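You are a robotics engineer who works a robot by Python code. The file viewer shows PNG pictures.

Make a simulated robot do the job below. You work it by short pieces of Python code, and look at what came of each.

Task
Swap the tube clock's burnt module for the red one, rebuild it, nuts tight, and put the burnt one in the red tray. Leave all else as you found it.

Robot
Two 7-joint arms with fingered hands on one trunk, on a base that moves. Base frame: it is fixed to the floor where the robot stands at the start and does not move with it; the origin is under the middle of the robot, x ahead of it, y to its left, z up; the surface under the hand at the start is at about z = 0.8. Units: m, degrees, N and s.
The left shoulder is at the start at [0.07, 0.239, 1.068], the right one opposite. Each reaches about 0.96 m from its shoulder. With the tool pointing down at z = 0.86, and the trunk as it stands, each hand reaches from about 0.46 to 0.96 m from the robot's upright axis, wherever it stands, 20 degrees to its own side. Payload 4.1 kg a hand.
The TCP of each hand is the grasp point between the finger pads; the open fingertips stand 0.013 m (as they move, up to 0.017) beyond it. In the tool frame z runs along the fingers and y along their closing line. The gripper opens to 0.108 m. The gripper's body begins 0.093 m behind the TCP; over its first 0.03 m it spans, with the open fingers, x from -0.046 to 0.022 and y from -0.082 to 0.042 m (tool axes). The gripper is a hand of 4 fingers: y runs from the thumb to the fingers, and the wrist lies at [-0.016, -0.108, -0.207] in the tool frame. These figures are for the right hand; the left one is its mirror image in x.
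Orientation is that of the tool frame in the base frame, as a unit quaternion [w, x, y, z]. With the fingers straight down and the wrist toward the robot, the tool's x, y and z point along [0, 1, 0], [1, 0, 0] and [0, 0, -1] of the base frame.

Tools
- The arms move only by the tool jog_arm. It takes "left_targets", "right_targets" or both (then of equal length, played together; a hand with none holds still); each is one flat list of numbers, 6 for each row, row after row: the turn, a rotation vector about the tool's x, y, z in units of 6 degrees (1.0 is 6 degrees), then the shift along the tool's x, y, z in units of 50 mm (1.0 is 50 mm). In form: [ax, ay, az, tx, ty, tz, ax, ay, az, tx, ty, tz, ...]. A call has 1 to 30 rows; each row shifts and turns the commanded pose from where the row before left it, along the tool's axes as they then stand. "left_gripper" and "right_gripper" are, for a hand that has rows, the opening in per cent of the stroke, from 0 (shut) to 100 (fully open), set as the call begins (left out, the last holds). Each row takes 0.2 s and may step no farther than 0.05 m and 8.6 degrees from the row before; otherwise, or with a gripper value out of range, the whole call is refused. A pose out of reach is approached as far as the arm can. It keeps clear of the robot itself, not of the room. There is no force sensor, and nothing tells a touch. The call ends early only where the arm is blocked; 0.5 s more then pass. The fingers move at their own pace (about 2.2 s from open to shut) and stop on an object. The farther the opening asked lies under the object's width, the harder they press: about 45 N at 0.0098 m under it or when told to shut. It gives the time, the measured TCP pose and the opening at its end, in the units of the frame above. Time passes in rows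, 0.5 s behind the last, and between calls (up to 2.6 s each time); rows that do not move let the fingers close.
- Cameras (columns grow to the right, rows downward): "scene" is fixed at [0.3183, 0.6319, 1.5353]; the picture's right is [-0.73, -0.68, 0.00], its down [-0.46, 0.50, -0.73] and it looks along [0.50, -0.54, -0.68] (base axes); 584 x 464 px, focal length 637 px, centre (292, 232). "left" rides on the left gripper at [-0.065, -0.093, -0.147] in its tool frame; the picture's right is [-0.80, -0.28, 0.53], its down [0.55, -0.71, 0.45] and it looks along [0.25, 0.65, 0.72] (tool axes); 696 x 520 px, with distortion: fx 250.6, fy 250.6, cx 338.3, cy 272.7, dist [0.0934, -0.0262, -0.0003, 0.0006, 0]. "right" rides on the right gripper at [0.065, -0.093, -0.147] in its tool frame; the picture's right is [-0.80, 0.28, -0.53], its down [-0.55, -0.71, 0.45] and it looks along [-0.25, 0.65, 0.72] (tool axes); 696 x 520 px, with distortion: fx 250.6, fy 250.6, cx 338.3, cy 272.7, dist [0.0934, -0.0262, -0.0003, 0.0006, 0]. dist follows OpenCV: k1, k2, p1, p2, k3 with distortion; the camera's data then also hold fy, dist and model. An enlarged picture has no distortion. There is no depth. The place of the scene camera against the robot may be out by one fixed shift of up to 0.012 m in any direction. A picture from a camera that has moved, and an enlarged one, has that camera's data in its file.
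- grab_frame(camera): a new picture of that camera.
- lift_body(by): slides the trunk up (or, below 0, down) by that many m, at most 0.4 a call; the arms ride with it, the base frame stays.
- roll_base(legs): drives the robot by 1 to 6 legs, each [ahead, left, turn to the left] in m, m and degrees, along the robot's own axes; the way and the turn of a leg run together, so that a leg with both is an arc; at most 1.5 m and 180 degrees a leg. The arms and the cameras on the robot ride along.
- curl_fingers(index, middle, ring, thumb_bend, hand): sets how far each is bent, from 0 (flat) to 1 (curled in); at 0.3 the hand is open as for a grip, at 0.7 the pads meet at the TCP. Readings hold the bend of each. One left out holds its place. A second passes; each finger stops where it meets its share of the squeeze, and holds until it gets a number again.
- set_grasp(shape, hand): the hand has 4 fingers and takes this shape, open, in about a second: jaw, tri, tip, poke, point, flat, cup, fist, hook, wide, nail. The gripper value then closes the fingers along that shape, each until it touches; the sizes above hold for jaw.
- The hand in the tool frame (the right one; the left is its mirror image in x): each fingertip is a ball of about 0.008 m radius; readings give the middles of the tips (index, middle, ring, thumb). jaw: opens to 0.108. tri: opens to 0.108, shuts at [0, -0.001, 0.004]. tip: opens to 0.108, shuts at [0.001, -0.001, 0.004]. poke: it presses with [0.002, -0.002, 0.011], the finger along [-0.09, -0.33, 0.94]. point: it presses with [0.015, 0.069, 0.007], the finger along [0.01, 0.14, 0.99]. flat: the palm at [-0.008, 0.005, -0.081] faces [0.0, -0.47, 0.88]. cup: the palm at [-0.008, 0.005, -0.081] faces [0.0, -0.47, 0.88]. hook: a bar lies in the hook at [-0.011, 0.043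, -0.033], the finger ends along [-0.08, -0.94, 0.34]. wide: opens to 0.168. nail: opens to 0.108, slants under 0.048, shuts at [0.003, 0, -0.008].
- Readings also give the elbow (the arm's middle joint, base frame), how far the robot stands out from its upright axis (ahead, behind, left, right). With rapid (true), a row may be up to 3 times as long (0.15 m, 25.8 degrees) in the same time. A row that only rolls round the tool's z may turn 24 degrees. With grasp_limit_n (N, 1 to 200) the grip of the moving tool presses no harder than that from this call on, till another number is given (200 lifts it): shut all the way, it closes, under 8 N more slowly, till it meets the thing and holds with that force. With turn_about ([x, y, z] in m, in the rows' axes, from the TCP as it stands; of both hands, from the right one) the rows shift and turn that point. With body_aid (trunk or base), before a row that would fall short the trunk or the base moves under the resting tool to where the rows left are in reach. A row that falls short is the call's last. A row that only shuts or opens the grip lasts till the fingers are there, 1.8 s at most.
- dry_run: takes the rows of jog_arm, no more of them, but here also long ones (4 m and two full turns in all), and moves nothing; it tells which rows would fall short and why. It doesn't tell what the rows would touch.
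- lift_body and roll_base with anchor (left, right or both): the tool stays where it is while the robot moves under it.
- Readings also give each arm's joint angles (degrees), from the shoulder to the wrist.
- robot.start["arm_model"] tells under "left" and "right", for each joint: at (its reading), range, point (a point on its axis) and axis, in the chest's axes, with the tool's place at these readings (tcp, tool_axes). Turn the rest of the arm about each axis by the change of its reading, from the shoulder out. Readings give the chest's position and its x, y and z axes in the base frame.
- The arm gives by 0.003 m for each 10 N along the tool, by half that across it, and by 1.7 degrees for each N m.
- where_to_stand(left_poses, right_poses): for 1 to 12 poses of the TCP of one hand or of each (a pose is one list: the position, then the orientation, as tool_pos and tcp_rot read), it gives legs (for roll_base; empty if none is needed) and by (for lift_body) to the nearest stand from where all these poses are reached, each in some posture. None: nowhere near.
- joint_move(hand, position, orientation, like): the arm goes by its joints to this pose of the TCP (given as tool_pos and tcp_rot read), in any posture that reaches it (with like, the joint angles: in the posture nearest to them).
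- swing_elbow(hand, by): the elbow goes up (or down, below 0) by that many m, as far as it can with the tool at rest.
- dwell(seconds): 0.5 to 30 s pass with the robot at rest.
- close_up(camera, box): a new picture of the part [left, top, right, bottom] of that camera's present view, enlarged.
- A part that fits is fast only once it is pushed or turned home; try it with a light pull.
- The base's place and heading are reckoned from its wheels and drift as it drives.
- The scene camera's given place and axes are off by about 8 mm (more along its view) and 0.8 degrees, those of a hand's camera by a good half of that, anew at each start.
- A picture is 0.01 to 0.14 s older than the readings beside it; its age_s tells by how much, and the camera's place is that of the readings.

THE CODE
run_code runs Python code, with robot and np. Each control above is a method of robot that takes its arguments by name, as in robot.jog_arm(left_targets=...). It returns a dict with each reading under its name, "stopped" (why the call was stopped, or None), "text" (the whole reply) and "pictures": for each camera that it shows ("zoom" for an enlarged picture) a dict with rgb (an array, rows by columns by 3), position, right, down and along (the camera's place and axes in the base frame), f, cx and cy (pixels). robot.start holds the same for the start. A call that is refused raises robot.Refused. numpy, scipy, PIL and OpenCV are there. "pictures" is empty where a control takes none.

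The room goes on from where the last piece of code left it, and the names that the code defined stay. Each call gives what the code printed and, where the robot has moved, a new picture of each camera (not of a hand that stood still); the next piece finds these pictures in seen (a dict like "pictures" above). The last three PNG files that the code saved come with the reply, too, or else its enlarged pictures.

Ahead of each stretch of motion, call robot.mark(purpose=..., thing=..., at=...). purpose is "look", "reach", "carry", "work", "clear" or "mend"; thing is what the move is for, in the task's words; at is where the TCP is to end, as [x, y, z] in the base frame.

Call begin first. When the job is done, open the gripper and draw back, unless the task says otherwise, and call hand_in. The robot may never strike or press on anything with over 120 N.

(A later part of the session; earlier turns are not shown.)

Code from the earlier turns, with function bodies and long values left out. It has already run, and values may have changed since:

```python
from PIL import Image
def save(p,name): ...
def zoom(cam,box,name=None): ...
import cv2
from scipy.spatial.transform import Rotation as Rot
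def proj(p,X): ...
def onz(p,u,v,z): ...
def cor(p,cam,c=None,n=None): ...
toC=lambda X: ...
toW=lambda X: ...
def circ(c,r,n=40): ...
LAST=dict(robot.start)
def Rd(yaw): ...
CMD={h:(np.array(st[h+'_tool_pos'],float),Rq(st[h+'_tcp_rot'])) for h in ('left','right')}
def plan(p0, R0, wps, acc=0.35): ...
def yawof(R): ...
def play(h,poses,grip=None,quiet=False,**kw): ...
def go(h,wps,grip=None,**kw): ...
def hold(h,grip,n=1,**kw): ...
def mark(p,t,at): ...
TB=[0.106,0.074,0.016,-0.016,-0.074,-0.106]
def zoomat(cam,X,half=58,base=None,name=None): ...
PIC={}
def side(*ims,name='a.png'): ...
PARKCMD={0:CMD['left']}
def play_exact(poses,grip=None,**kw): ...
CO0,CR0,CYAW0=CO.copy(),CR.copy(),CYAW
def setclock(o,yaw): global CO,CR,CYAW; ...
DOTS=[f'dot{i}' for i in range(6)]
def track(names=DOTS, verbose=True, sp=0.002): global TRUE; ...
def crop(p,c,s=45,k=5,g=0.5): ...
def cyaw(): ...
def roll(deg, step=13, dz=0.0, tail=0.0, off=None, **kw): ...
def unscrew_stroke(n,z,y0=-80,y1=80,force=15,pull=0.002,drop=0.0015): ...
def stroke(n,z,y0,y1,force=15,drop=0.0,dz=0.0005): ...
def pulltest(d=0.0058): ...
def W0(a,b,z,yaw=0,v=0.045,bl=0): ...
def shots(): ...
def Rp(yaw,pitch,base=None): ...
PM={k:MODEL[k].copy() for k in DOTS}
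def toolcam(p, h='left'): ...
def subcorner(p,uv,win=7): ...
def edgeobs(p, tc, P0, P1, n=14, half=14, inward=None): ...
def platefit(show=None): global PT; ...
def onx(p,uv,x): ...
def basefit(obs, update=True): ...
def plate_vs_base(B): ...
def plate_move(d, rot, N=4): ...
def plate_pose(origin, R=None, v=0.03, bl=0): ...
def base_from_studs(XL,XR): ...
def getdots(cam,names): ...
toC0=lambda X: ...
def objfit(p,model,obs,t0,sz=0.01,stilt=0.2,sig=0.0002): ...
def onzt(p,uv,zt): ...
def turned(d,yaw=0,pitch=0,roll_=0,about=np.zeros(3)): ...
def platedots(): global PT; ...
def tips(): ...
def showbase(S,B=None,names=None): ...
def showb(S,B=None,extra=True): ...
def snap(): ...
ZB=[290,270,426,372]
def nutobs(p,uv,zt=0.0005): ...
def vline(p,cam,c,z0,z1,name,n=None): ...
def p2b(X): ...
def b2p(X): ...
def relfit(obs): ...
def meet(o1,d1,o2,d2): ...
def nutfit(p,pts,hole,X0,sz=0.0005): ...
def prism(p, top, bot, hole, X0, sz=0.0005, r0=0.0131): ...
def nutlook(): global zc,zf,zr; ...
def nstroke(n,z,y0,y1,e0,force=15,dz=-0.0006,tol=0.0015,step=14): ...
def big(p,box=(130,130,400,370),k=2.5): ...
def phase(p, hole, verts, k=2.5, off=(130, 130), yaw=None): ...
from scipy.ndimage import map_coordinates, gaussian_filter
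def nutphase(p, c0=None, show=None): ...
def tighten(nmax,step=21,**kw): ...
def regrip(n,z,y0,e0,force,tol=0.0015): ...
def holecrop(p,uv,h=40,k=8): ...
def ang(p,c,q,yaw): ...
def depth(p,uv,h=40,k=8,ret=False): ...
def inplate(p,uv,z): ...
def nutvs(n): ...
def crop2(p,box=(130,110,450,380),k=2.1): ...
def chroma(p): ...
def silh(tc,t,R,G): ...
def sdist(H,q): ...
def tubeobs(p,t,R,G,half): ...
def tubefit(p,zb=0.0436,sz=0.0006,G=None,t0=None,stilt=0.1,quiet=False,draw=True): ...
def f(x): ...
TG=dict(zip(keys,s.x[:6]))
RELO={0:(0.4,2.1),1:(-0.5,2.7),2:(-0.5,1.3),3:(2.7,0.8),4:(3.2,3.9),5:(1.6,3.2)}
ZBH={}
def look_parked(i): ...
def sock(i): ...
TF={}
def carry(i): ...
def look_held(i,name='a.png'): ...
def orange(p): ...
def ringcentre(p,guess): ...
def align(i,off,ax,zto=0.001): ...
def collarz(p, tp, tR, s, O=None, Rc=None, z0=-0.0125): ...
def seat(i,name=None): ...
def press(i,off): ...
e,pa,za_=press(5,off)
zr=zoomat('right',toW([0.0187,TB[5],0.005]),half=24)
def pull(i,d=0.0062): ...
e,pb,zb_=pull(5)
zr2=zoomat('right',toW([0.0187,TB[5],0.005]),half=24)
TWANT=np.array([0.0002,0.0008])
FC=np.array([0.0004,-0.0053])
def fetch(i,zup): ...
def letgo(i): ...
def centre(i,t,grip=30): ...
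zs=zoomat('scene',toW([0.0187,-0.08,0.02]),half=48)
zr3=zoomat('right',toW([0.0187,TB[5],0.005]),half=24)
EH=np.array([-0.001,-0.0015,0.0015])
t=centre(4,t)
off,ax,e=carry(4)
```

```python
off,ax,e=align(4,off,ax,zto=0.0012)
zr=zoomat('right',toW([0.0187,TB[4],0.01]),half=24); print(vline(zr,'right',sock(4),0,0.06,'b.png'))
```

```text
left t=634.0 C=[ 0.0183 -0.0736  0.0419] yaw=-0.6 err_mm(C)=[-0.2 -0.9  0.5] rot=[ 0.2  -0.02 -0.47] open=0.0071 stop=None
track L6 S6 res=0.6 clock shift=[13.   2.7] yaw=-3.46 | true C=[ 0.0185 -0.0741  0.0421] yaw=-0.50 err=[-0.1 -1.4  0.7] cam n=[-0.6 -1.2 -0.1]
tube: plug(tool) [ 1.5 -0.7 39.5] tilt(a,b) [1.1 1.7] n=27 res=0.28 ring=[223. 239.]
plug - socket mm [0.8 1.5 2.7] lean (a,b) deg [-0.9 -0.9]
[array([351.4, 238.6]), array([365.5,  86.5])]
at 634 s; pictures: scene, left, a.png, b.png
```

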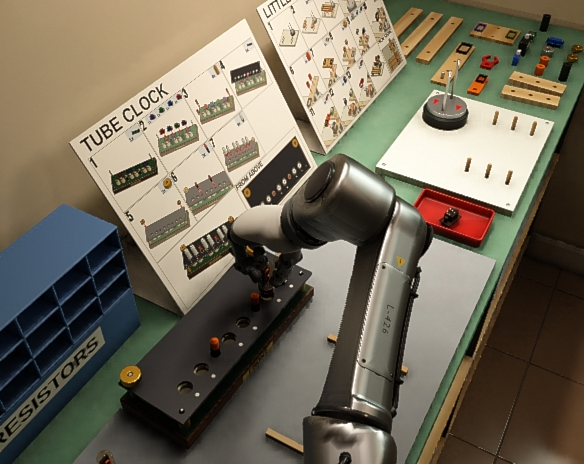

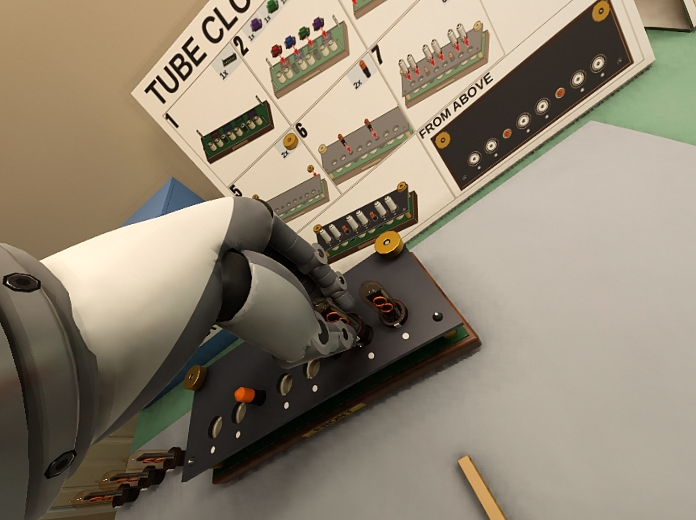

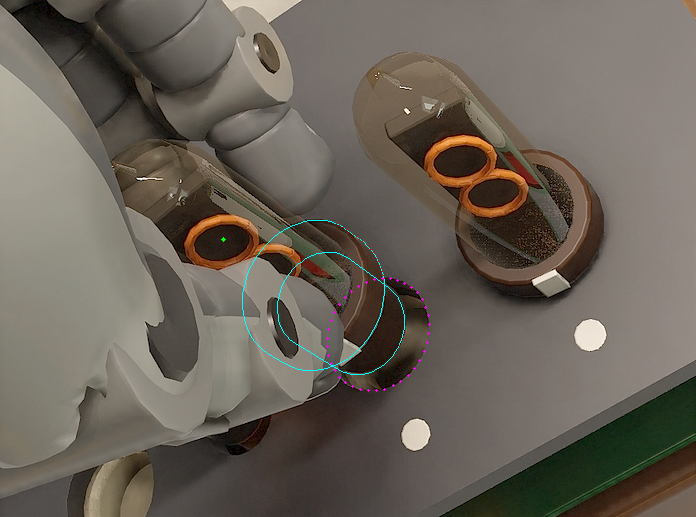

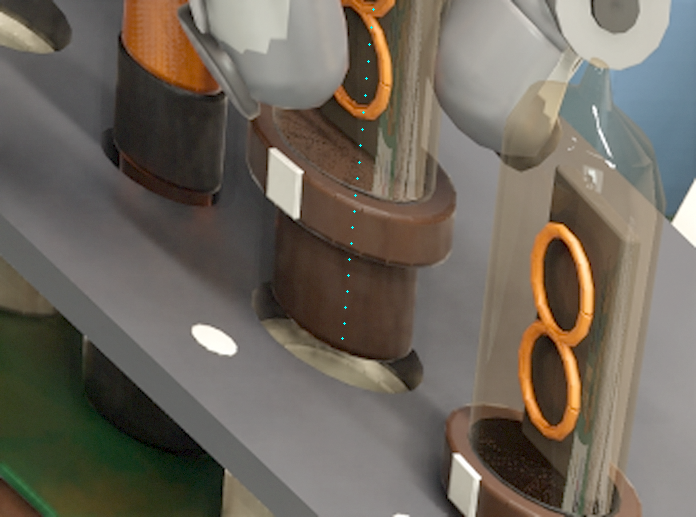

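```python
cr=cor(zr,'right'); tp,tR=TRUE[:2]
def ext(c,r):
    q=proj(cr,np.array([toW(x) for x in circ(np.array(c),r,200)])); return np.r_[q[:,0].min(),q[:,0].max(),q[:,1].max()]
hole=ext([0.0187,TB[4],0],0.0096); sh=np.array([251,423,391])-hole; print(hole,sh)
t,R=TF[4]; cam=toolcam(PIC['i4grip'])['position']
for s in (-1,0,1,2,3):
    tt=t+(t-cam)/(t-cam)[2]*s*1e-3; X=toC(tp+tR@tt); print(s,((X-np.r_[sock(4),0])*1e3).round(1),(ext(X,0.0079)+[sh[:2].mean(),sh[:2].mean(),sh[2]]).round(0),'seen 273 411 360')
```

```text
[253.4914 423.0966 392.3231] [-2.4914 -0.0966 -1.3231]
-1 [0.2 1.2 3.6] [267. 407. 348.] seen 273 411 360
0 [0.8 1.5 2.7] [268. 408. 353.] seen 273 411 360
1 [1.3 1.8 1.7] [269. 409. 359.] seen 273 411 360
2 [1.9 2.2 0.7] [270. 409. 364.] seen 273 411 360
3 [ 2.4  2.5 -0.3] [271. 410. 369.] seen 273 411 360
at 634 s; pictures: none, as the robot has not moved
```

```python
ZBH[4]=0.0407
off,ax,e=align(4,np.array([0.0014,0.0015,0.0015]),ax*0.5,zto=0.0004)
```

```text
left t=634.7 C=[ 0.0162 -0.0766  0.0407] yaw=-0.6 err_mm(C)=[-1.3 -2.7  0.4] rot=[ 0.09 -0.17 -0.56] open=0.0082 stop=None
track L6 S6 res=0.5 clock shift=[13.   2.7] yaw=-3.42 | true C=[ 0.017  -0.0758  0.0411] yaw=-0.51 err=[-0.4 -1.9  0.8] cam n=[-0.3  0.5  0.5]
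tube: plug(tool) [ 1.1 -1.  40.7] tilt(a,b) [0.  3.3] n=37 res=0.51 ring=[223. 239.]
plug - socket mm [-1.2 -1.   0.4] lean (a,b) deg [1.  0.9]
at 635 s; pictures: scene, a.png
```

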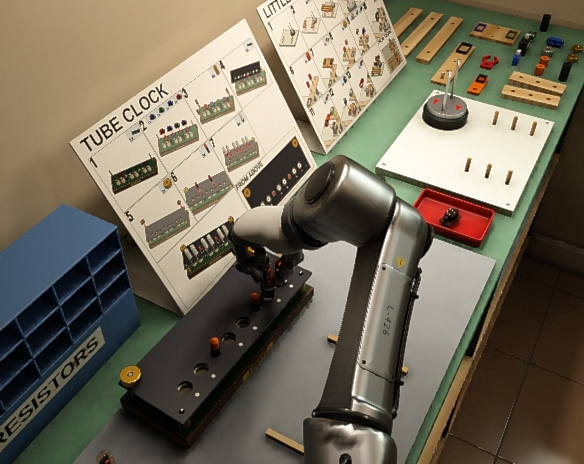

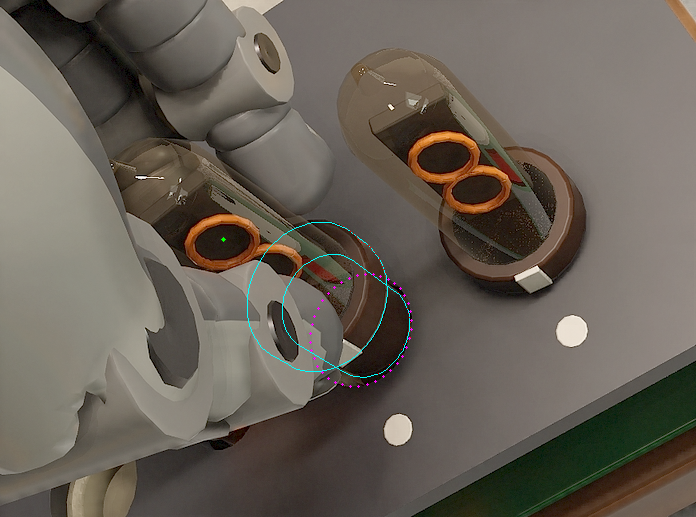

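```python
tp,tR=TRUE[:2]; tt=np.array([0.0019,-0.0001,0.0407]); X=toC(tp+tR@tt); off=np.r_[X[:2]-sock(4),X[2]]; print(off*1e3)
zr=zoomat('right',toW([0.0187,TB[4],0.01]),half=24); save(zr,'c.png')
assert np.abs(off[:2]).max()<0.001
e,pa,za_=press(4,off)
zr1=zoomat('right',toW([0.0187,TB[4],0.005]),half=24); side(pa,zr1)
```

```text
[-0.309  -0.2518  0.42  ]
left t=636.2 C=[ 0.0173 -0.0757  0.0262] yaw=-0.5 err_mm(C)=[-0.5 -2.1  3.6] rot=[ 0.07 -0.33 -0.49] open=0.0084 stop=None
track L6 S6 res=0.4 clock shift=[13.   2.7] yaw=-3.45 | true C=[ 0.0182 -0.0757  0.0264] yaw=-0.51 err=[ 0.4 -2.   3.8] cam n=[-1.2  0.6 -0.3]
plug depth: collar -12.0 ring -12.3 n=44
at 636 s; pictures: scene, left, c.png, a.png
```

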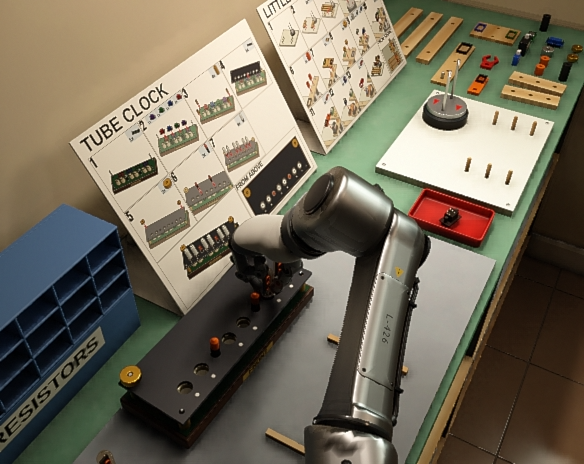

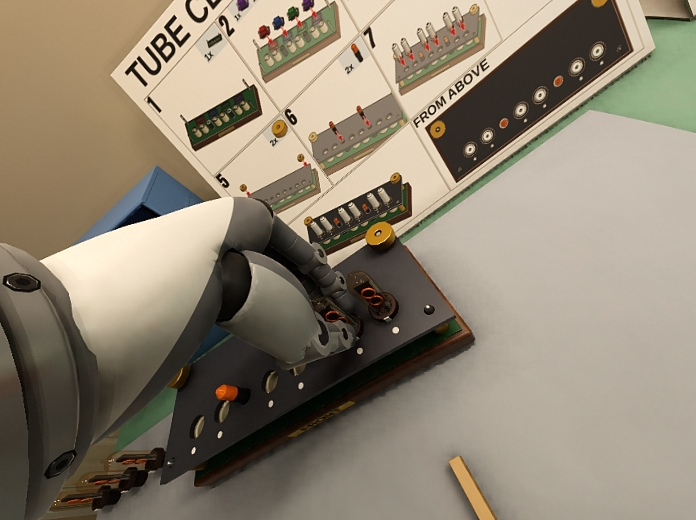

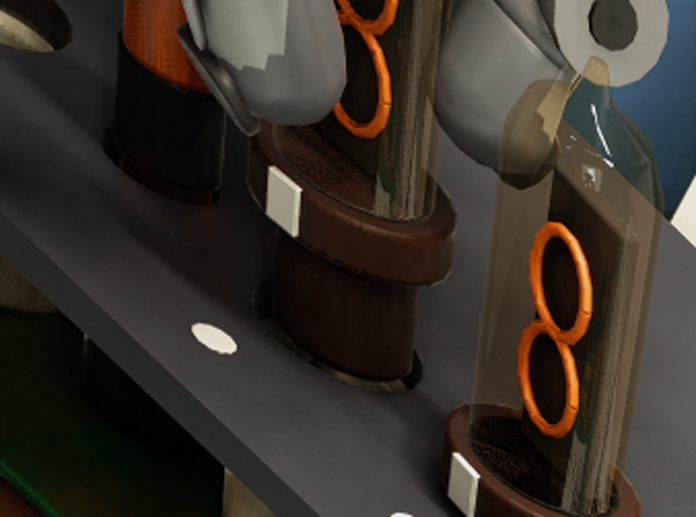

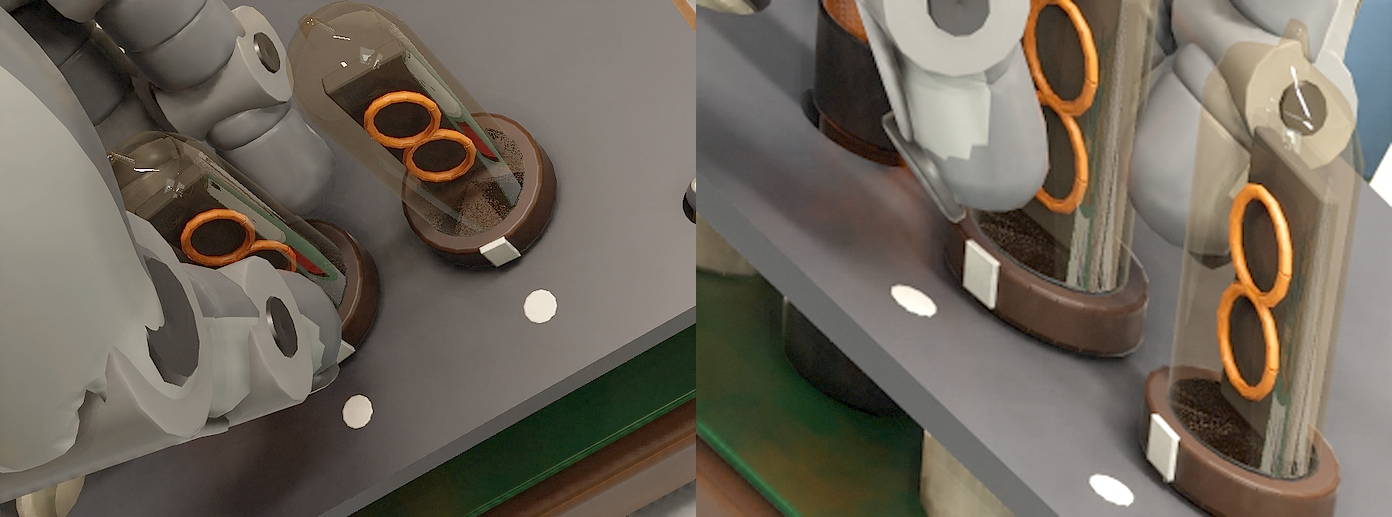

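```python
cr=cor(zr1,'right')
def tabang(cam,uv,i,dotuv,z=0.0045,O=None,Rc=None):
    O=CO if O is None else O; Rc=CR if Rc is None else Rc
    D=(onz(cam,*dotuv,O[2])-O)@Rc; X=(onz(cam,*uv,O[2]+z)-O)@Rc-D+PM[f'dot{i}']; d=X[:2]-sock(i)
    return (d*1e3).round(1),round(np.degrees(np.arctan2(-d[1],-d[0])),1)
print('right cam: tube5',tabang(cr,(285,274.5),4,(218,301)),'tube6',tabang(cr,(466.5,447),5,(416,489)))
print('left cam: tube6',tabang(cor(pa,'left'),(500,251),5,(540,306)))
side(PIC['t3grip'],PIC['t4grip'],name='a.png'); side(PIC['t4rel'],PIC['i4grip'],name='b.png')
```

```text
right cam: tube5 (array([-11. ,  -1.4]), np.float64(7.5)) tube6 (array([-11. ,   1.1]), np.float64(-5.9))
left cam: tube6 (array([-10.7,   1.3]), np.float64(-7.0))
at 636 s; pictures: a.png, b.png
```

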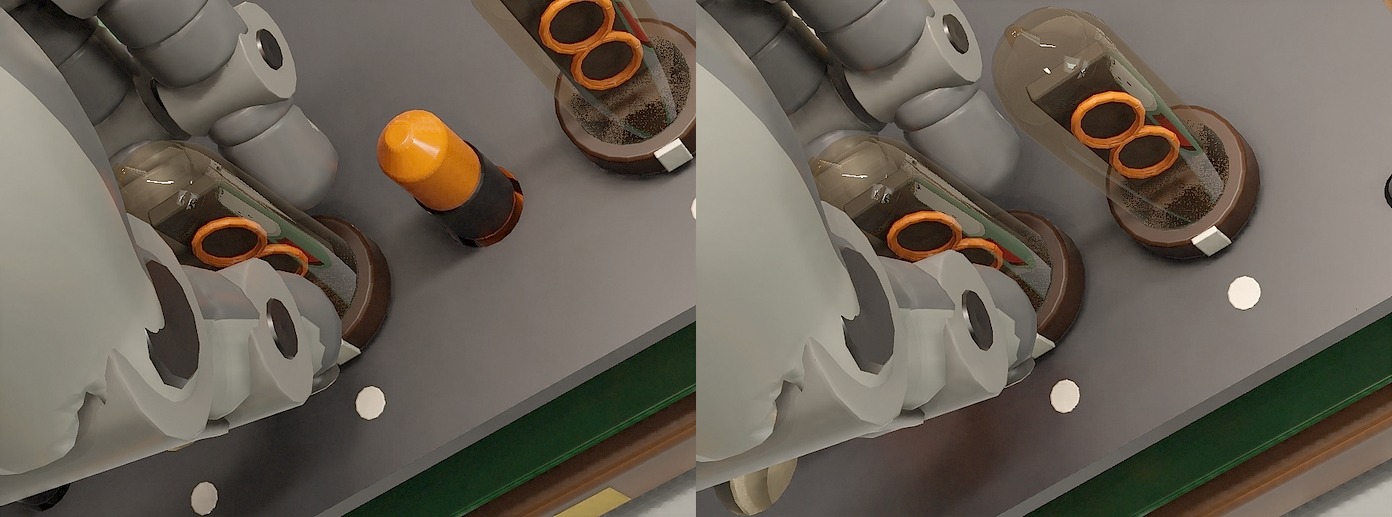

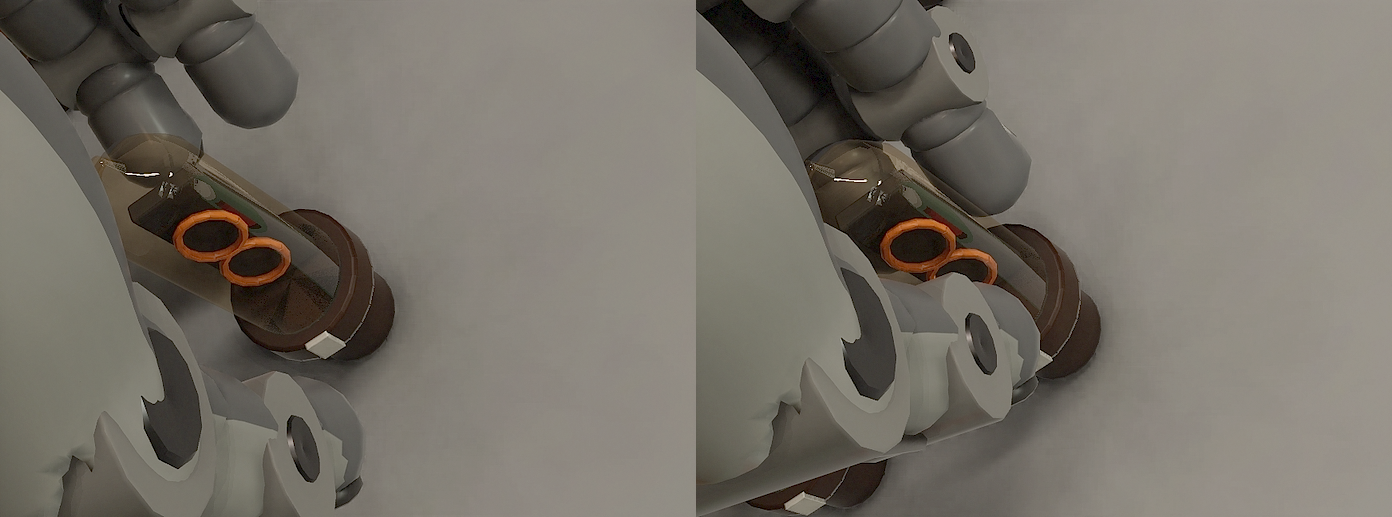

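```python
print('as found tube6',tabang(cor(PIC['t4grip'],'left'),(515,240),5,(548,293),O=CO0,Rc=CR0))
tp,tR=TRUE[:2]; ab=tR.T@(toW([*sock(4),0.027])-tp)
w=turned([0,0,0],yaw=-9,about=ab)
mark('work','tube 5',w[0]); go('left',[w+(0.02,)])
e,pb,zb_=seat(4)
zr2=zoomat('right',toW([0.0187,TB[4],0.005]),half=24); side(pb,zr2)
```

```text
as found tube6 (array([-11.3,   0.4]), np.float64(-2.2))
left t=637.5 C=[ 0.017  -0.0751  0.026 ] yaw=-9.3 err_mm(C)=[-0.7 -1.6  3.4] rot=[ 0.08 -0.66 -0.33] open=0.0087 stop=None
track L6 S6 res=0.4 clock shift=[12.9  2.7] yaw=-3.47 | true C=[ 0.0176 -0.0751  0.0264] yaw=-9.40 err=[-0.1 -1.6  3.8] cam n=[-0.5 -0.3 -0.5]
plug depth: collar -12.0 ring -12.0 n=39
at 637 s; pictures: scene, left, a.png
```

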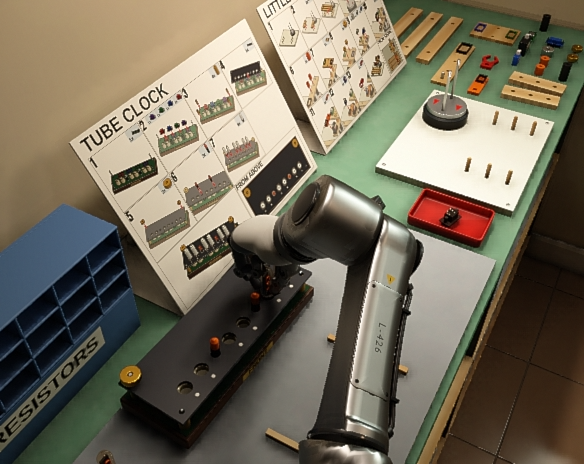

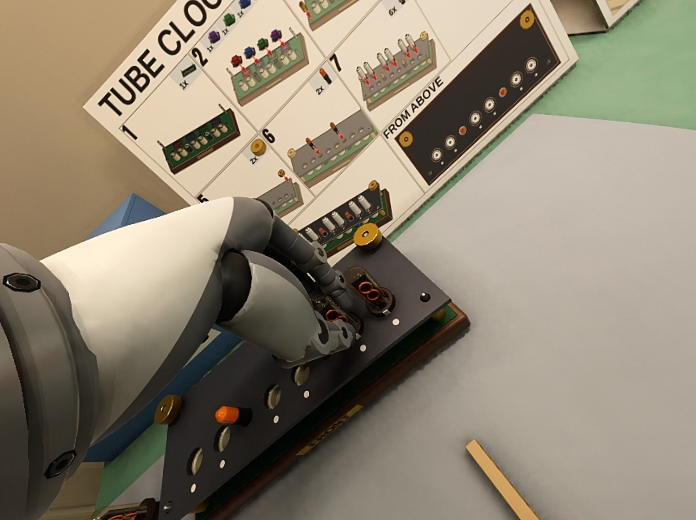

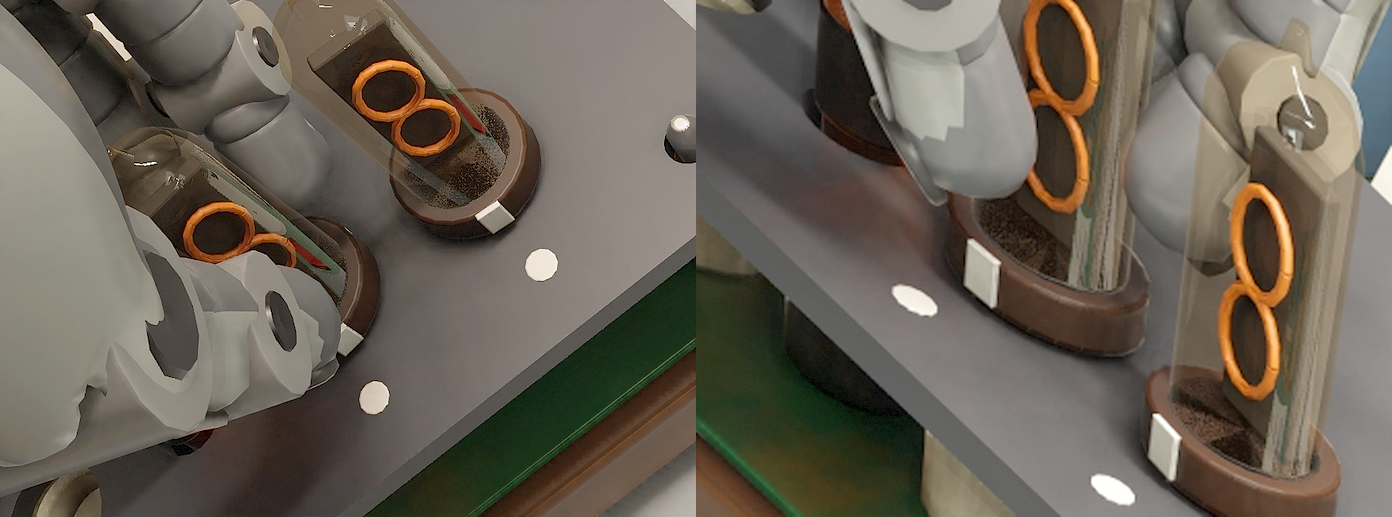

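```python
p,R=CMD['left']
w=turned([0,0,0.0215],yaw=0,about=ab)
mark('mend','tube 5',w[0]); go('left',[(p+[0,0,0.008],R,0.004,0.002),w+(0.005,)])
ZBH[4]=0.0392
off,ax,e=look_held(4)
zr=zoomat('right',toW([0.0187,TB[4],0.01]),half=24); save(zr,'b.png')
```

```text
left t=639.0 C=[ 0.0163 -0.075   0.0435] yaw=-9.5 err_mm(C)=[-1.4 -1.5 -0.6] rot=[-0.03 -0.31 -0.49] open=0.0095 stop=None
track L6 S6 res=0.4 clock shift=[13.   2.7] yaw=-3.46 | true C=[ 0.0171 -0.0763  0.0439] yaw=-9.64 err=[-0.5 -2.8 -0.2] cam n=[ 0.7  0.8 -0.6]
tube: plug(tool) [ 1.8 -1.1 39.2] tilt(a,b) [1.7 2.8] n=26 res=0.25 ring=[221. 236.]
plug - socket mm [-1.  -0.9  4.6] lean (a,b) deg [ 0.2 -0.8]
at 639 s; pictures: scene, left, a.png, b.png
```

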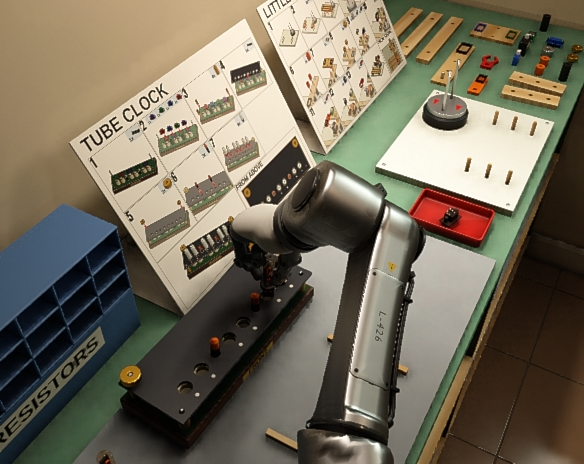

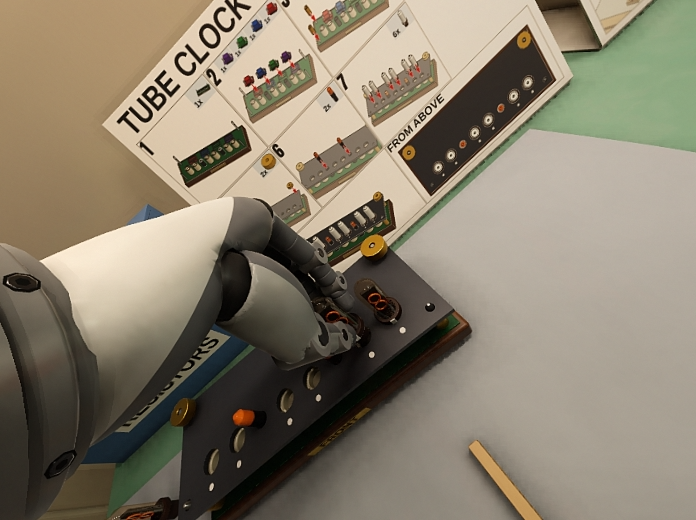

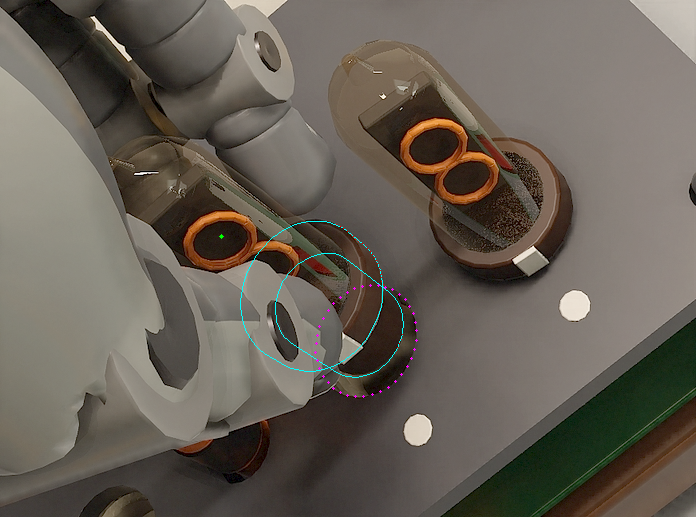

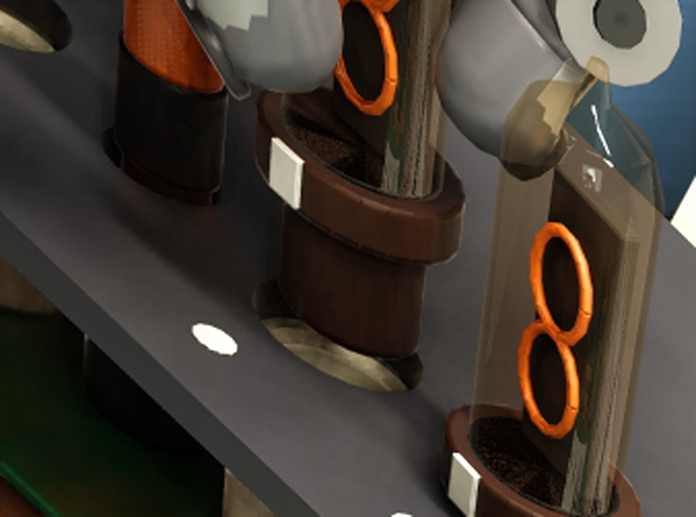

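```python
def tabyaw(p,t,R,dbg=False):
    # turn of the tube in the hand (deg, anticlockwise), from the right-hand edge of its white tab
    tc=toolcam(p); g=np.asarray(p['rgb']).astype(np.float32); lum=g.min(2); c=chroma(p); out=[]
    an=np.arange(-15,45,0.5)
    for z in (TG['h1']+0.001,TG['h1']+0.002,TG['h1']+0.003,TG['h1']+0.004):
        P=np.c_[-0.0118*np.cos(np.radians(an)),-0.0118*np.sin(np.radians(an)),np.full(len(an),z)]
        v=map_coordinates(lum,proj(tc,t+P@R.T).T[::-1],order=1); v=np.log(v+8); s=np.correlate(v,np.r_[np.ones(8),-np.ones(8)]/8,'valid'); out.append(an[np.argmax(s)+7]+0.25)
    if dbg: print(out)
    return float(np.median(out))
for k in ('t0up','t1up','t2up','t3up','t4up','t5up','t4rel','t5rel','i4grip','i5grip'):
    t,R,im,ob=tubefit(PIC[k],zb=0.0414,quiet=True); print(k,tabyaw(PIC[k],t,R,True))
p=zoom('left',ZB); t,R,im,ob=tubefit(p,zb=0.0392); print('now',tabyaw(p,t,R,True))
```

```text
[np.float64(10.75), np.float64(10.75), np.float64(10.75), np.float64(10.75)]
t0up 10.75
[np.float64(8.25), np.float64(8.25), np.float64(8.25), np.float64(8.25)]
t1up 8.25
[np.float64(10.25), np.float64(10.25), np.float64(10.25), np.float64(10.25)]
t2up 10.25
[np.float64(12.25), np.float64(12.25), np.float64(12.25), np.float64(12.25)]
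t3up 12.25
[np.float64(12.75), np.float64(12.75), np.float64(12.75), np.float64(12.75)]
t4up 12.75
[np.float64(12.75), np.float64(11.75), np.float64(11.75), np.float64(11.75)]
t5up 11.75
[np.float64(12.75), np.float64(12.25), np.float64(12.75), np.float64(12.25)]
t4rel 12.5
[np.float64(10.25), np.float64(10.25), np.float64(10.25), np.float64(10.25)]
t5rel 10.25
[np.float64(13.75), np.float64(13.75), np.float64(13.75), np.float64(14.25)]
i4grip 13.75
[np.float64(9.75), np.float64(9.75), np.float64(10.25), np.float64(9.75)]
i5grip 9.75
tube: plug(tool) [ 1.8 -1.  39.3] tilt(a,b) [1.5 2.8] n=30 res=0.25 ring=[221. 236.]
[np.float64(22.25), np.float64(22.25), np.float64(21.75), np.float64(21.75)]
now 22.0
at 639 s; pictures: 3404_zoom.png
```

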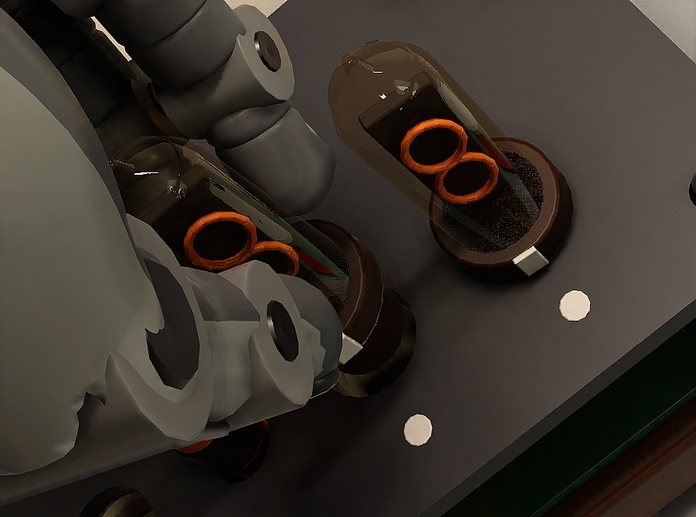

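```python
w=turned([0.0008,0.0007,-0.003],yaw=-2.5,about=TF[4][0])
p=w[0]; tgt=p+[0,0,-0.0016-0.0125-0.0052]
mark('work','tube 5',tgt); go('left',[w+(0.003,0.001),(tgt,w[1],0.004)])
e,pa,za_=seat(4); zr1=zoomat('right',toW([0.0187,TB[4],0.005]),half=24)
side(pa,zr1)
```

```text
left t=641.5 C=[ 0.0172 -0.0736  0.025 ] yaw=-12.0 err_mm(C)=[-1.2 -0.8  3.2] rot=[ 0.26 -0.31 -0.5 ] open=0.0091 stop=None
track L6 S6 res=0.5 clock shift=[13.   2.7] yaw=-3.42 | true C=[ 0.0183 -0.0741  0.026 ] yaw=-12.04 err=[-0.  -1.3  4.2] cam n=[ 0.1  0.7 -1.4]
plug depth: collar -12.0 ring -12.1 n=42
at 642 s; pictures: scene, left, a.png
```

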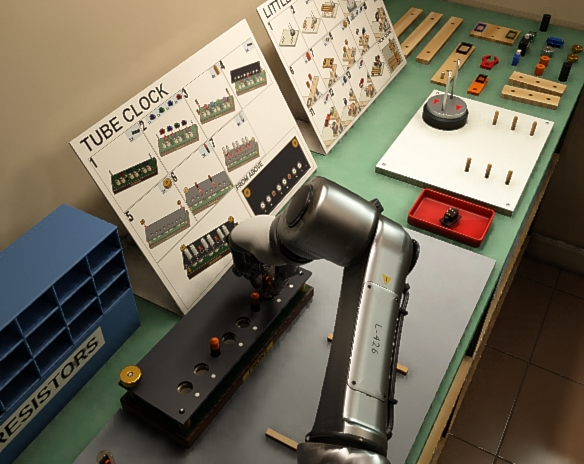

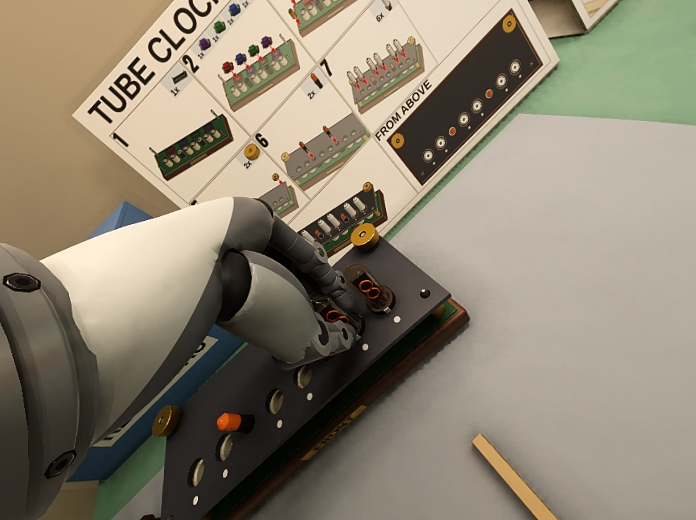

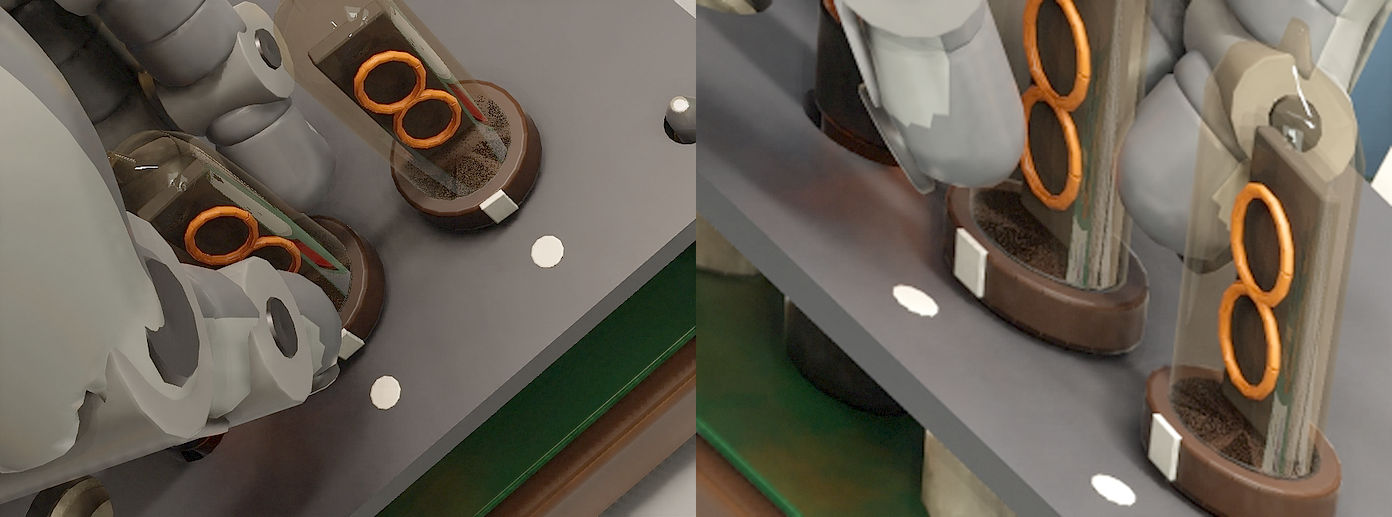

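```python
e,pb,zb_=pull(4,0.0058)
zr2=zoomat('right',toW([0.0187,TB[4],0.005]),half=24); side(zr1,zr2,name='b.png')
print('rise',(zb_[0]-za_[0])*1e3,(zb_[1]-za_[1])*1e3)
if zb_[0]-za_[0]<0.0008 and e[2]<-0.0006:
    letgo(4); FC=np.array([-0.0008,-0.0048]); ZM=-0.0545
    t=fetch(3,0.082)
```

```text
left t=642.5 C=[ 0.0169 -0.0733  0.0255] yaw=-12.0 err_mm(C)=[-1.5 -0.5 -2.1] rot=[ 0.32  0.01 -0.42] open=0.0091 stop=None
track L6 S6 res=0.5 clock shift=[12.9  2.7] yaw=-3.43 | true C=[ 0.0182 -0.0744  0.0266] yaw=-12.01 err=[-0.2 -1.6 -1. ] cam n=[ 0.3 -0.2  0.7]
plug depth: collar -12.0 ring -12.2 n=42
rise 0.017306549311419187 -0.16594938572514484
left t=644.4 C=[ 0.0165 -0.0732  0.0274] yaw=-12.1 err_mm(C)=[-1.9 -0.4 -0.2] rot=[ 0.23 -0.06 -0.59] open=0.0383 stop=None
track L6 S4 res=0.4 clock shift=[13.   2.7] yaw=-3.43 | true C=[ 0.017  -0.0743  0.0289] yaw=-12.12 err=[-1.3 -1.5  1.3] cam n=[-0.9  0.8  0.4]
plug depth: collar -12.0 ring -12.3 n=42
[ 0.018 -0.073  0.039] [ 0.018 -0.073  0.058] [ 0.018 -0.073  0.076] [ 0.012 -0.044  0.08 ] [0.003 0.001 0.077] [-0.006  0.047  0.075] [-0.016  0.093  0.072] [-0.025  0.139  0.069] [-0.035  0.185  0.066] [-0.044  0.231  0.063] [-0.054  0.278  0.06 ] [-0.061  0.313  0.047] [-0.061  0.316  0.021] [-0.061  0.316 -0.003] [-0.061  0.316 -0.015] 
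left t=648.4 C=[-0.0582  0.314  -0.0128] yaw=2.7 err_mm(C)=[ 3.3 -1.7  2.7] rot=[-0.25 -0.07 -0.72] open=0.0385 stop=None
track L2 S6 res=0.3 clock shift=[12.9  2.7] yaw=-3.47 | true C=[-0.0592  0.3138 -0.0114] yaw=2.67 err=[ 2.4 -1.9  4.1] cam n=[ 0.1 -0.5  0.2]
tube: plug(tool) [ 2.2  1.5 43.2] tilt(a,b) [ 0.7 -0.2] n=47 res=0.40 ring=[230. 247.]
at 648 s; pictures: scene, left, b.png, a.png
```

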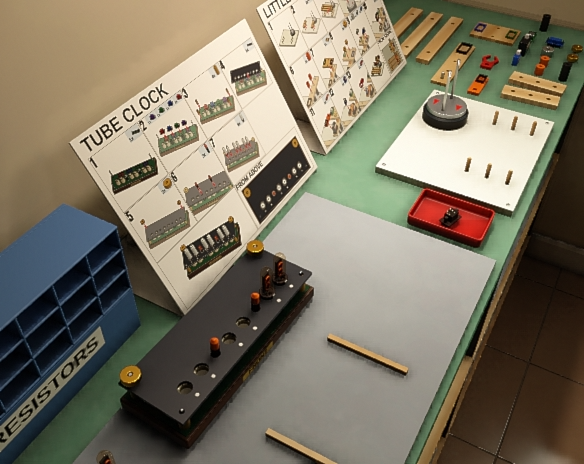

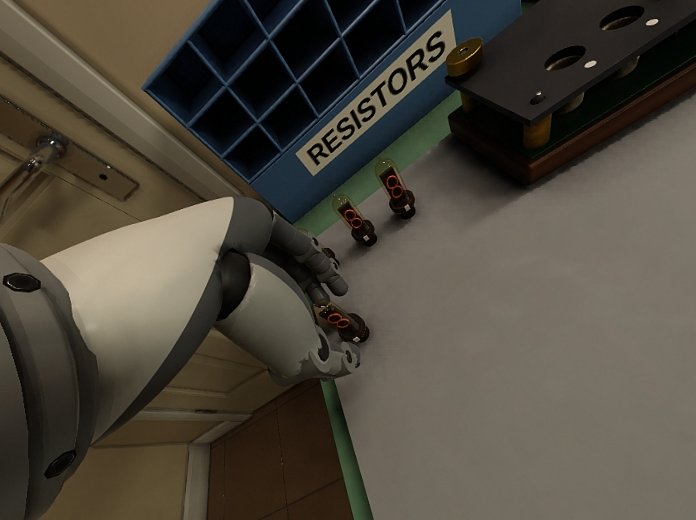

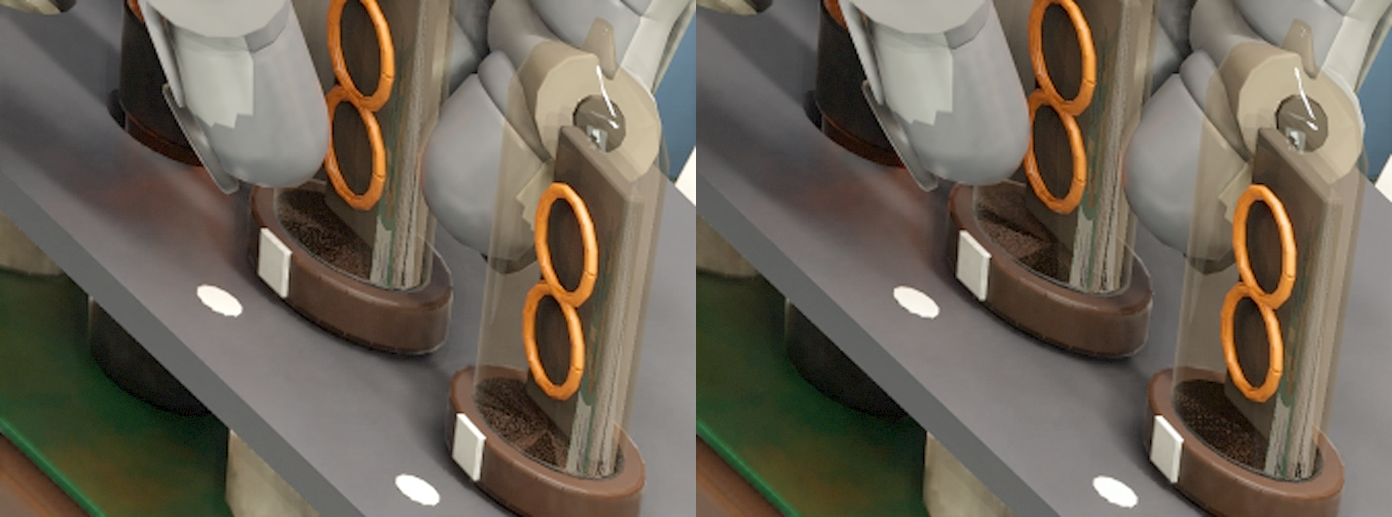

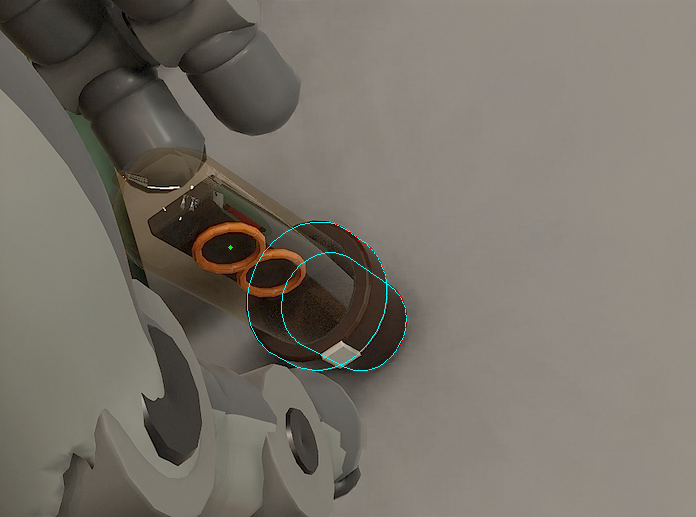

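```python
def centre(i,t,grip=30,gain=0.75):
    p,R=CMD['left']; d=np.r_[(t[:2]-TWANT)*gain,0.0]; d[2]=np.clip(ZBH[i]-0.0415,-0.002,0.002)*gain
    mark('reach',f'tube {i+1}',p+R@d); go('left',[(p+R@d,R,0.004)],grip=grip,grasp_limit_n=15); return look_parked(i)
def carry(i):
    mark('reach',f'tube {i+1}',CMD['left'][0]); hold('left',0,grasp_limit_n=15)
    p=zoom('left',ZB); t,Rtube,im,ob=tubefit(p,zb=ZBH[i]); PIC[f'i{i}grip']=p; ty=tabyaw(p,t,Rtube)-10.6; print('tab in hand',ty)
    if LAST['left_opening']>0.0215 or np.abs(t[:2]-TWANT).max()>0.004: Image.fromarray(im).save('a.png'); raise RuntimeError('check the grip')
    p,R=CMD['left']; s=sock(i); Rt=CR@Rot.from_euler('z',-np.clip(ty,-10,10)+0.5,degrees=True).as_matrix()@Rot.from_euler('y',-0.6,degrees=True).as_matrix()@Rtube.T
    tgt=toW([s[0],s[1],0.005])-Rt@t-CR@EH
    a=p.copy(); a[2]=CO[2]+0.084; b=tgt.copy(); b[2]=a[2]
    mark('carry',f'tube {i+1}',tgt)
    play('left',plan(p,R,[(p+[0,0,0.008],R,0.008,0),(a,R,0.035,0.04),(b,Rt,0.048,0.022),(tgt,Rt,0.02)]))
    return look_held(i)
def look_held(i,name='a.png',refit=True):
    e=track(names=DOTS); tp,tR=TRUE[:2]
    p=zoom('left',ZB); t,R,im,ob=tubefit(p,zb=ZBH[i])
    if refit: TF[i]=(t,R)
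    t,R=TF[i]; global TY; TY=tabyaw(p,t,R)-10.6+yawof(tR)-np.degrees(CYAW)
    X=toC(tp+tR@t); ax=(tR@R[:,2])@CR; s=sock(i); off=np.r_[X[:2]-s,X[2]]
    print('plug - socket mm',(off*1e3).round(1),'lean (a,b) deg',np.degrees(ax[:2]).round(1),'tab yaw',round(TY,1))
    for uv in proj(toolcam(p),(np.array([toW(x) for x in circ(np.array([0.0187,TB[i],0]),0.0096)])-tp)@tR): cv2.circle(im,(int(round(uv[0])),int(round(uv[1]))),1,(255,0,255),-1)
    Image.fromarray(im).save(name); return off,ax,e
def align(i,off,ax,zto=0.001,gain=0.8):
    w=turned([-off[0]*gain,-off[1]*gain,zto-off[2]],pitch=-np.degrees(ax[0]),roll_=np.degrees(ax[1]),yaw=-TY,about=TF[i][0])
    mark('carry',f'tube {i+1}',w[0]); go('left',[w+(0.008,)]); return look_held(i,refit=False)
EH=np.array([-0.0005,-0.0018,0.0005])
t=centre(3,t)
assert np.abs(t[:2]-TWANT).max()<0.002
off,ax,e=carry(3)
zr=zoomat('right',toW([0.0187,TB[3],0.01]),half=24); print(vline(zr,'right',sock(3),0,0.06,'b.png'))
```

```text
left t=649.1 C=[-0.0601  0.3165 -0.015 ] yaw=2.7 err_mm(C)=[ 1.1 -0.7  1.7] rot=[-0.25 -0.07 -0.72] open=0.0334 stop=None
track L2 S6 res=0.4 clock shift=[13.   2.7] yaw=-3.48 | true C=[-0.0589  0.3156 -0.0135] yaw=2.60 err=[ 2.3 -1.6  3.2] cam n=[-0.  -0.2 -0.5]
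tube: plug(tool) [ 0.5  1.4 41.2] tilt(a,b) [ 0.7 -0.1] n=45 res=0.45 ring=[232. 237.]
left t=650.6 C=[-0.0602  0.3165 -0.0151] yaw=2.7 err_mm(C)=[ 1.1 -0.7  1.6] rot=[-0.24  0.1  -0.72] open=0.0102 stop=None
tube: plug(tool) [ 1.8  0.7 41.2] tilt(a,b) [2.9 0.2] n=46 res=0.58 ring=[235. 238.]
tab in hand 3.4000000000000004
left t=654.4 C=[ 0.018  -0.0138  0.0439] yaw=-3.2 err_mm(C)=[ 0.1  0.4 -1.8] rot=[-0.17 -0.23 -0.31] open=0.0091 stop=None
track L6 S6 res=0.2 clock shift=[12.9  2.7] yaw=-3.47 | true C=[ 0.0184 -0.0149  0.0443] yaw=-3.44 err=[ 0.5 -0.8 -1.4] cam n=[ 0.2 -0.4 -1. ]
tube: plug(tool) [ 1.4 -0.1 41. ] tilt(a,b) [2.4 1.3] n=35 res=0.26 ring=[234. 238.]
plug - socket mm [0.3 0.6 3.3] lean (a,b) deg [0.3 0.6] tab yaw 1.2
[array([349.1, 237.5]), array([353.6,  72.7])]
at 654 s; pictures: scene, left, a.png, b.png
```

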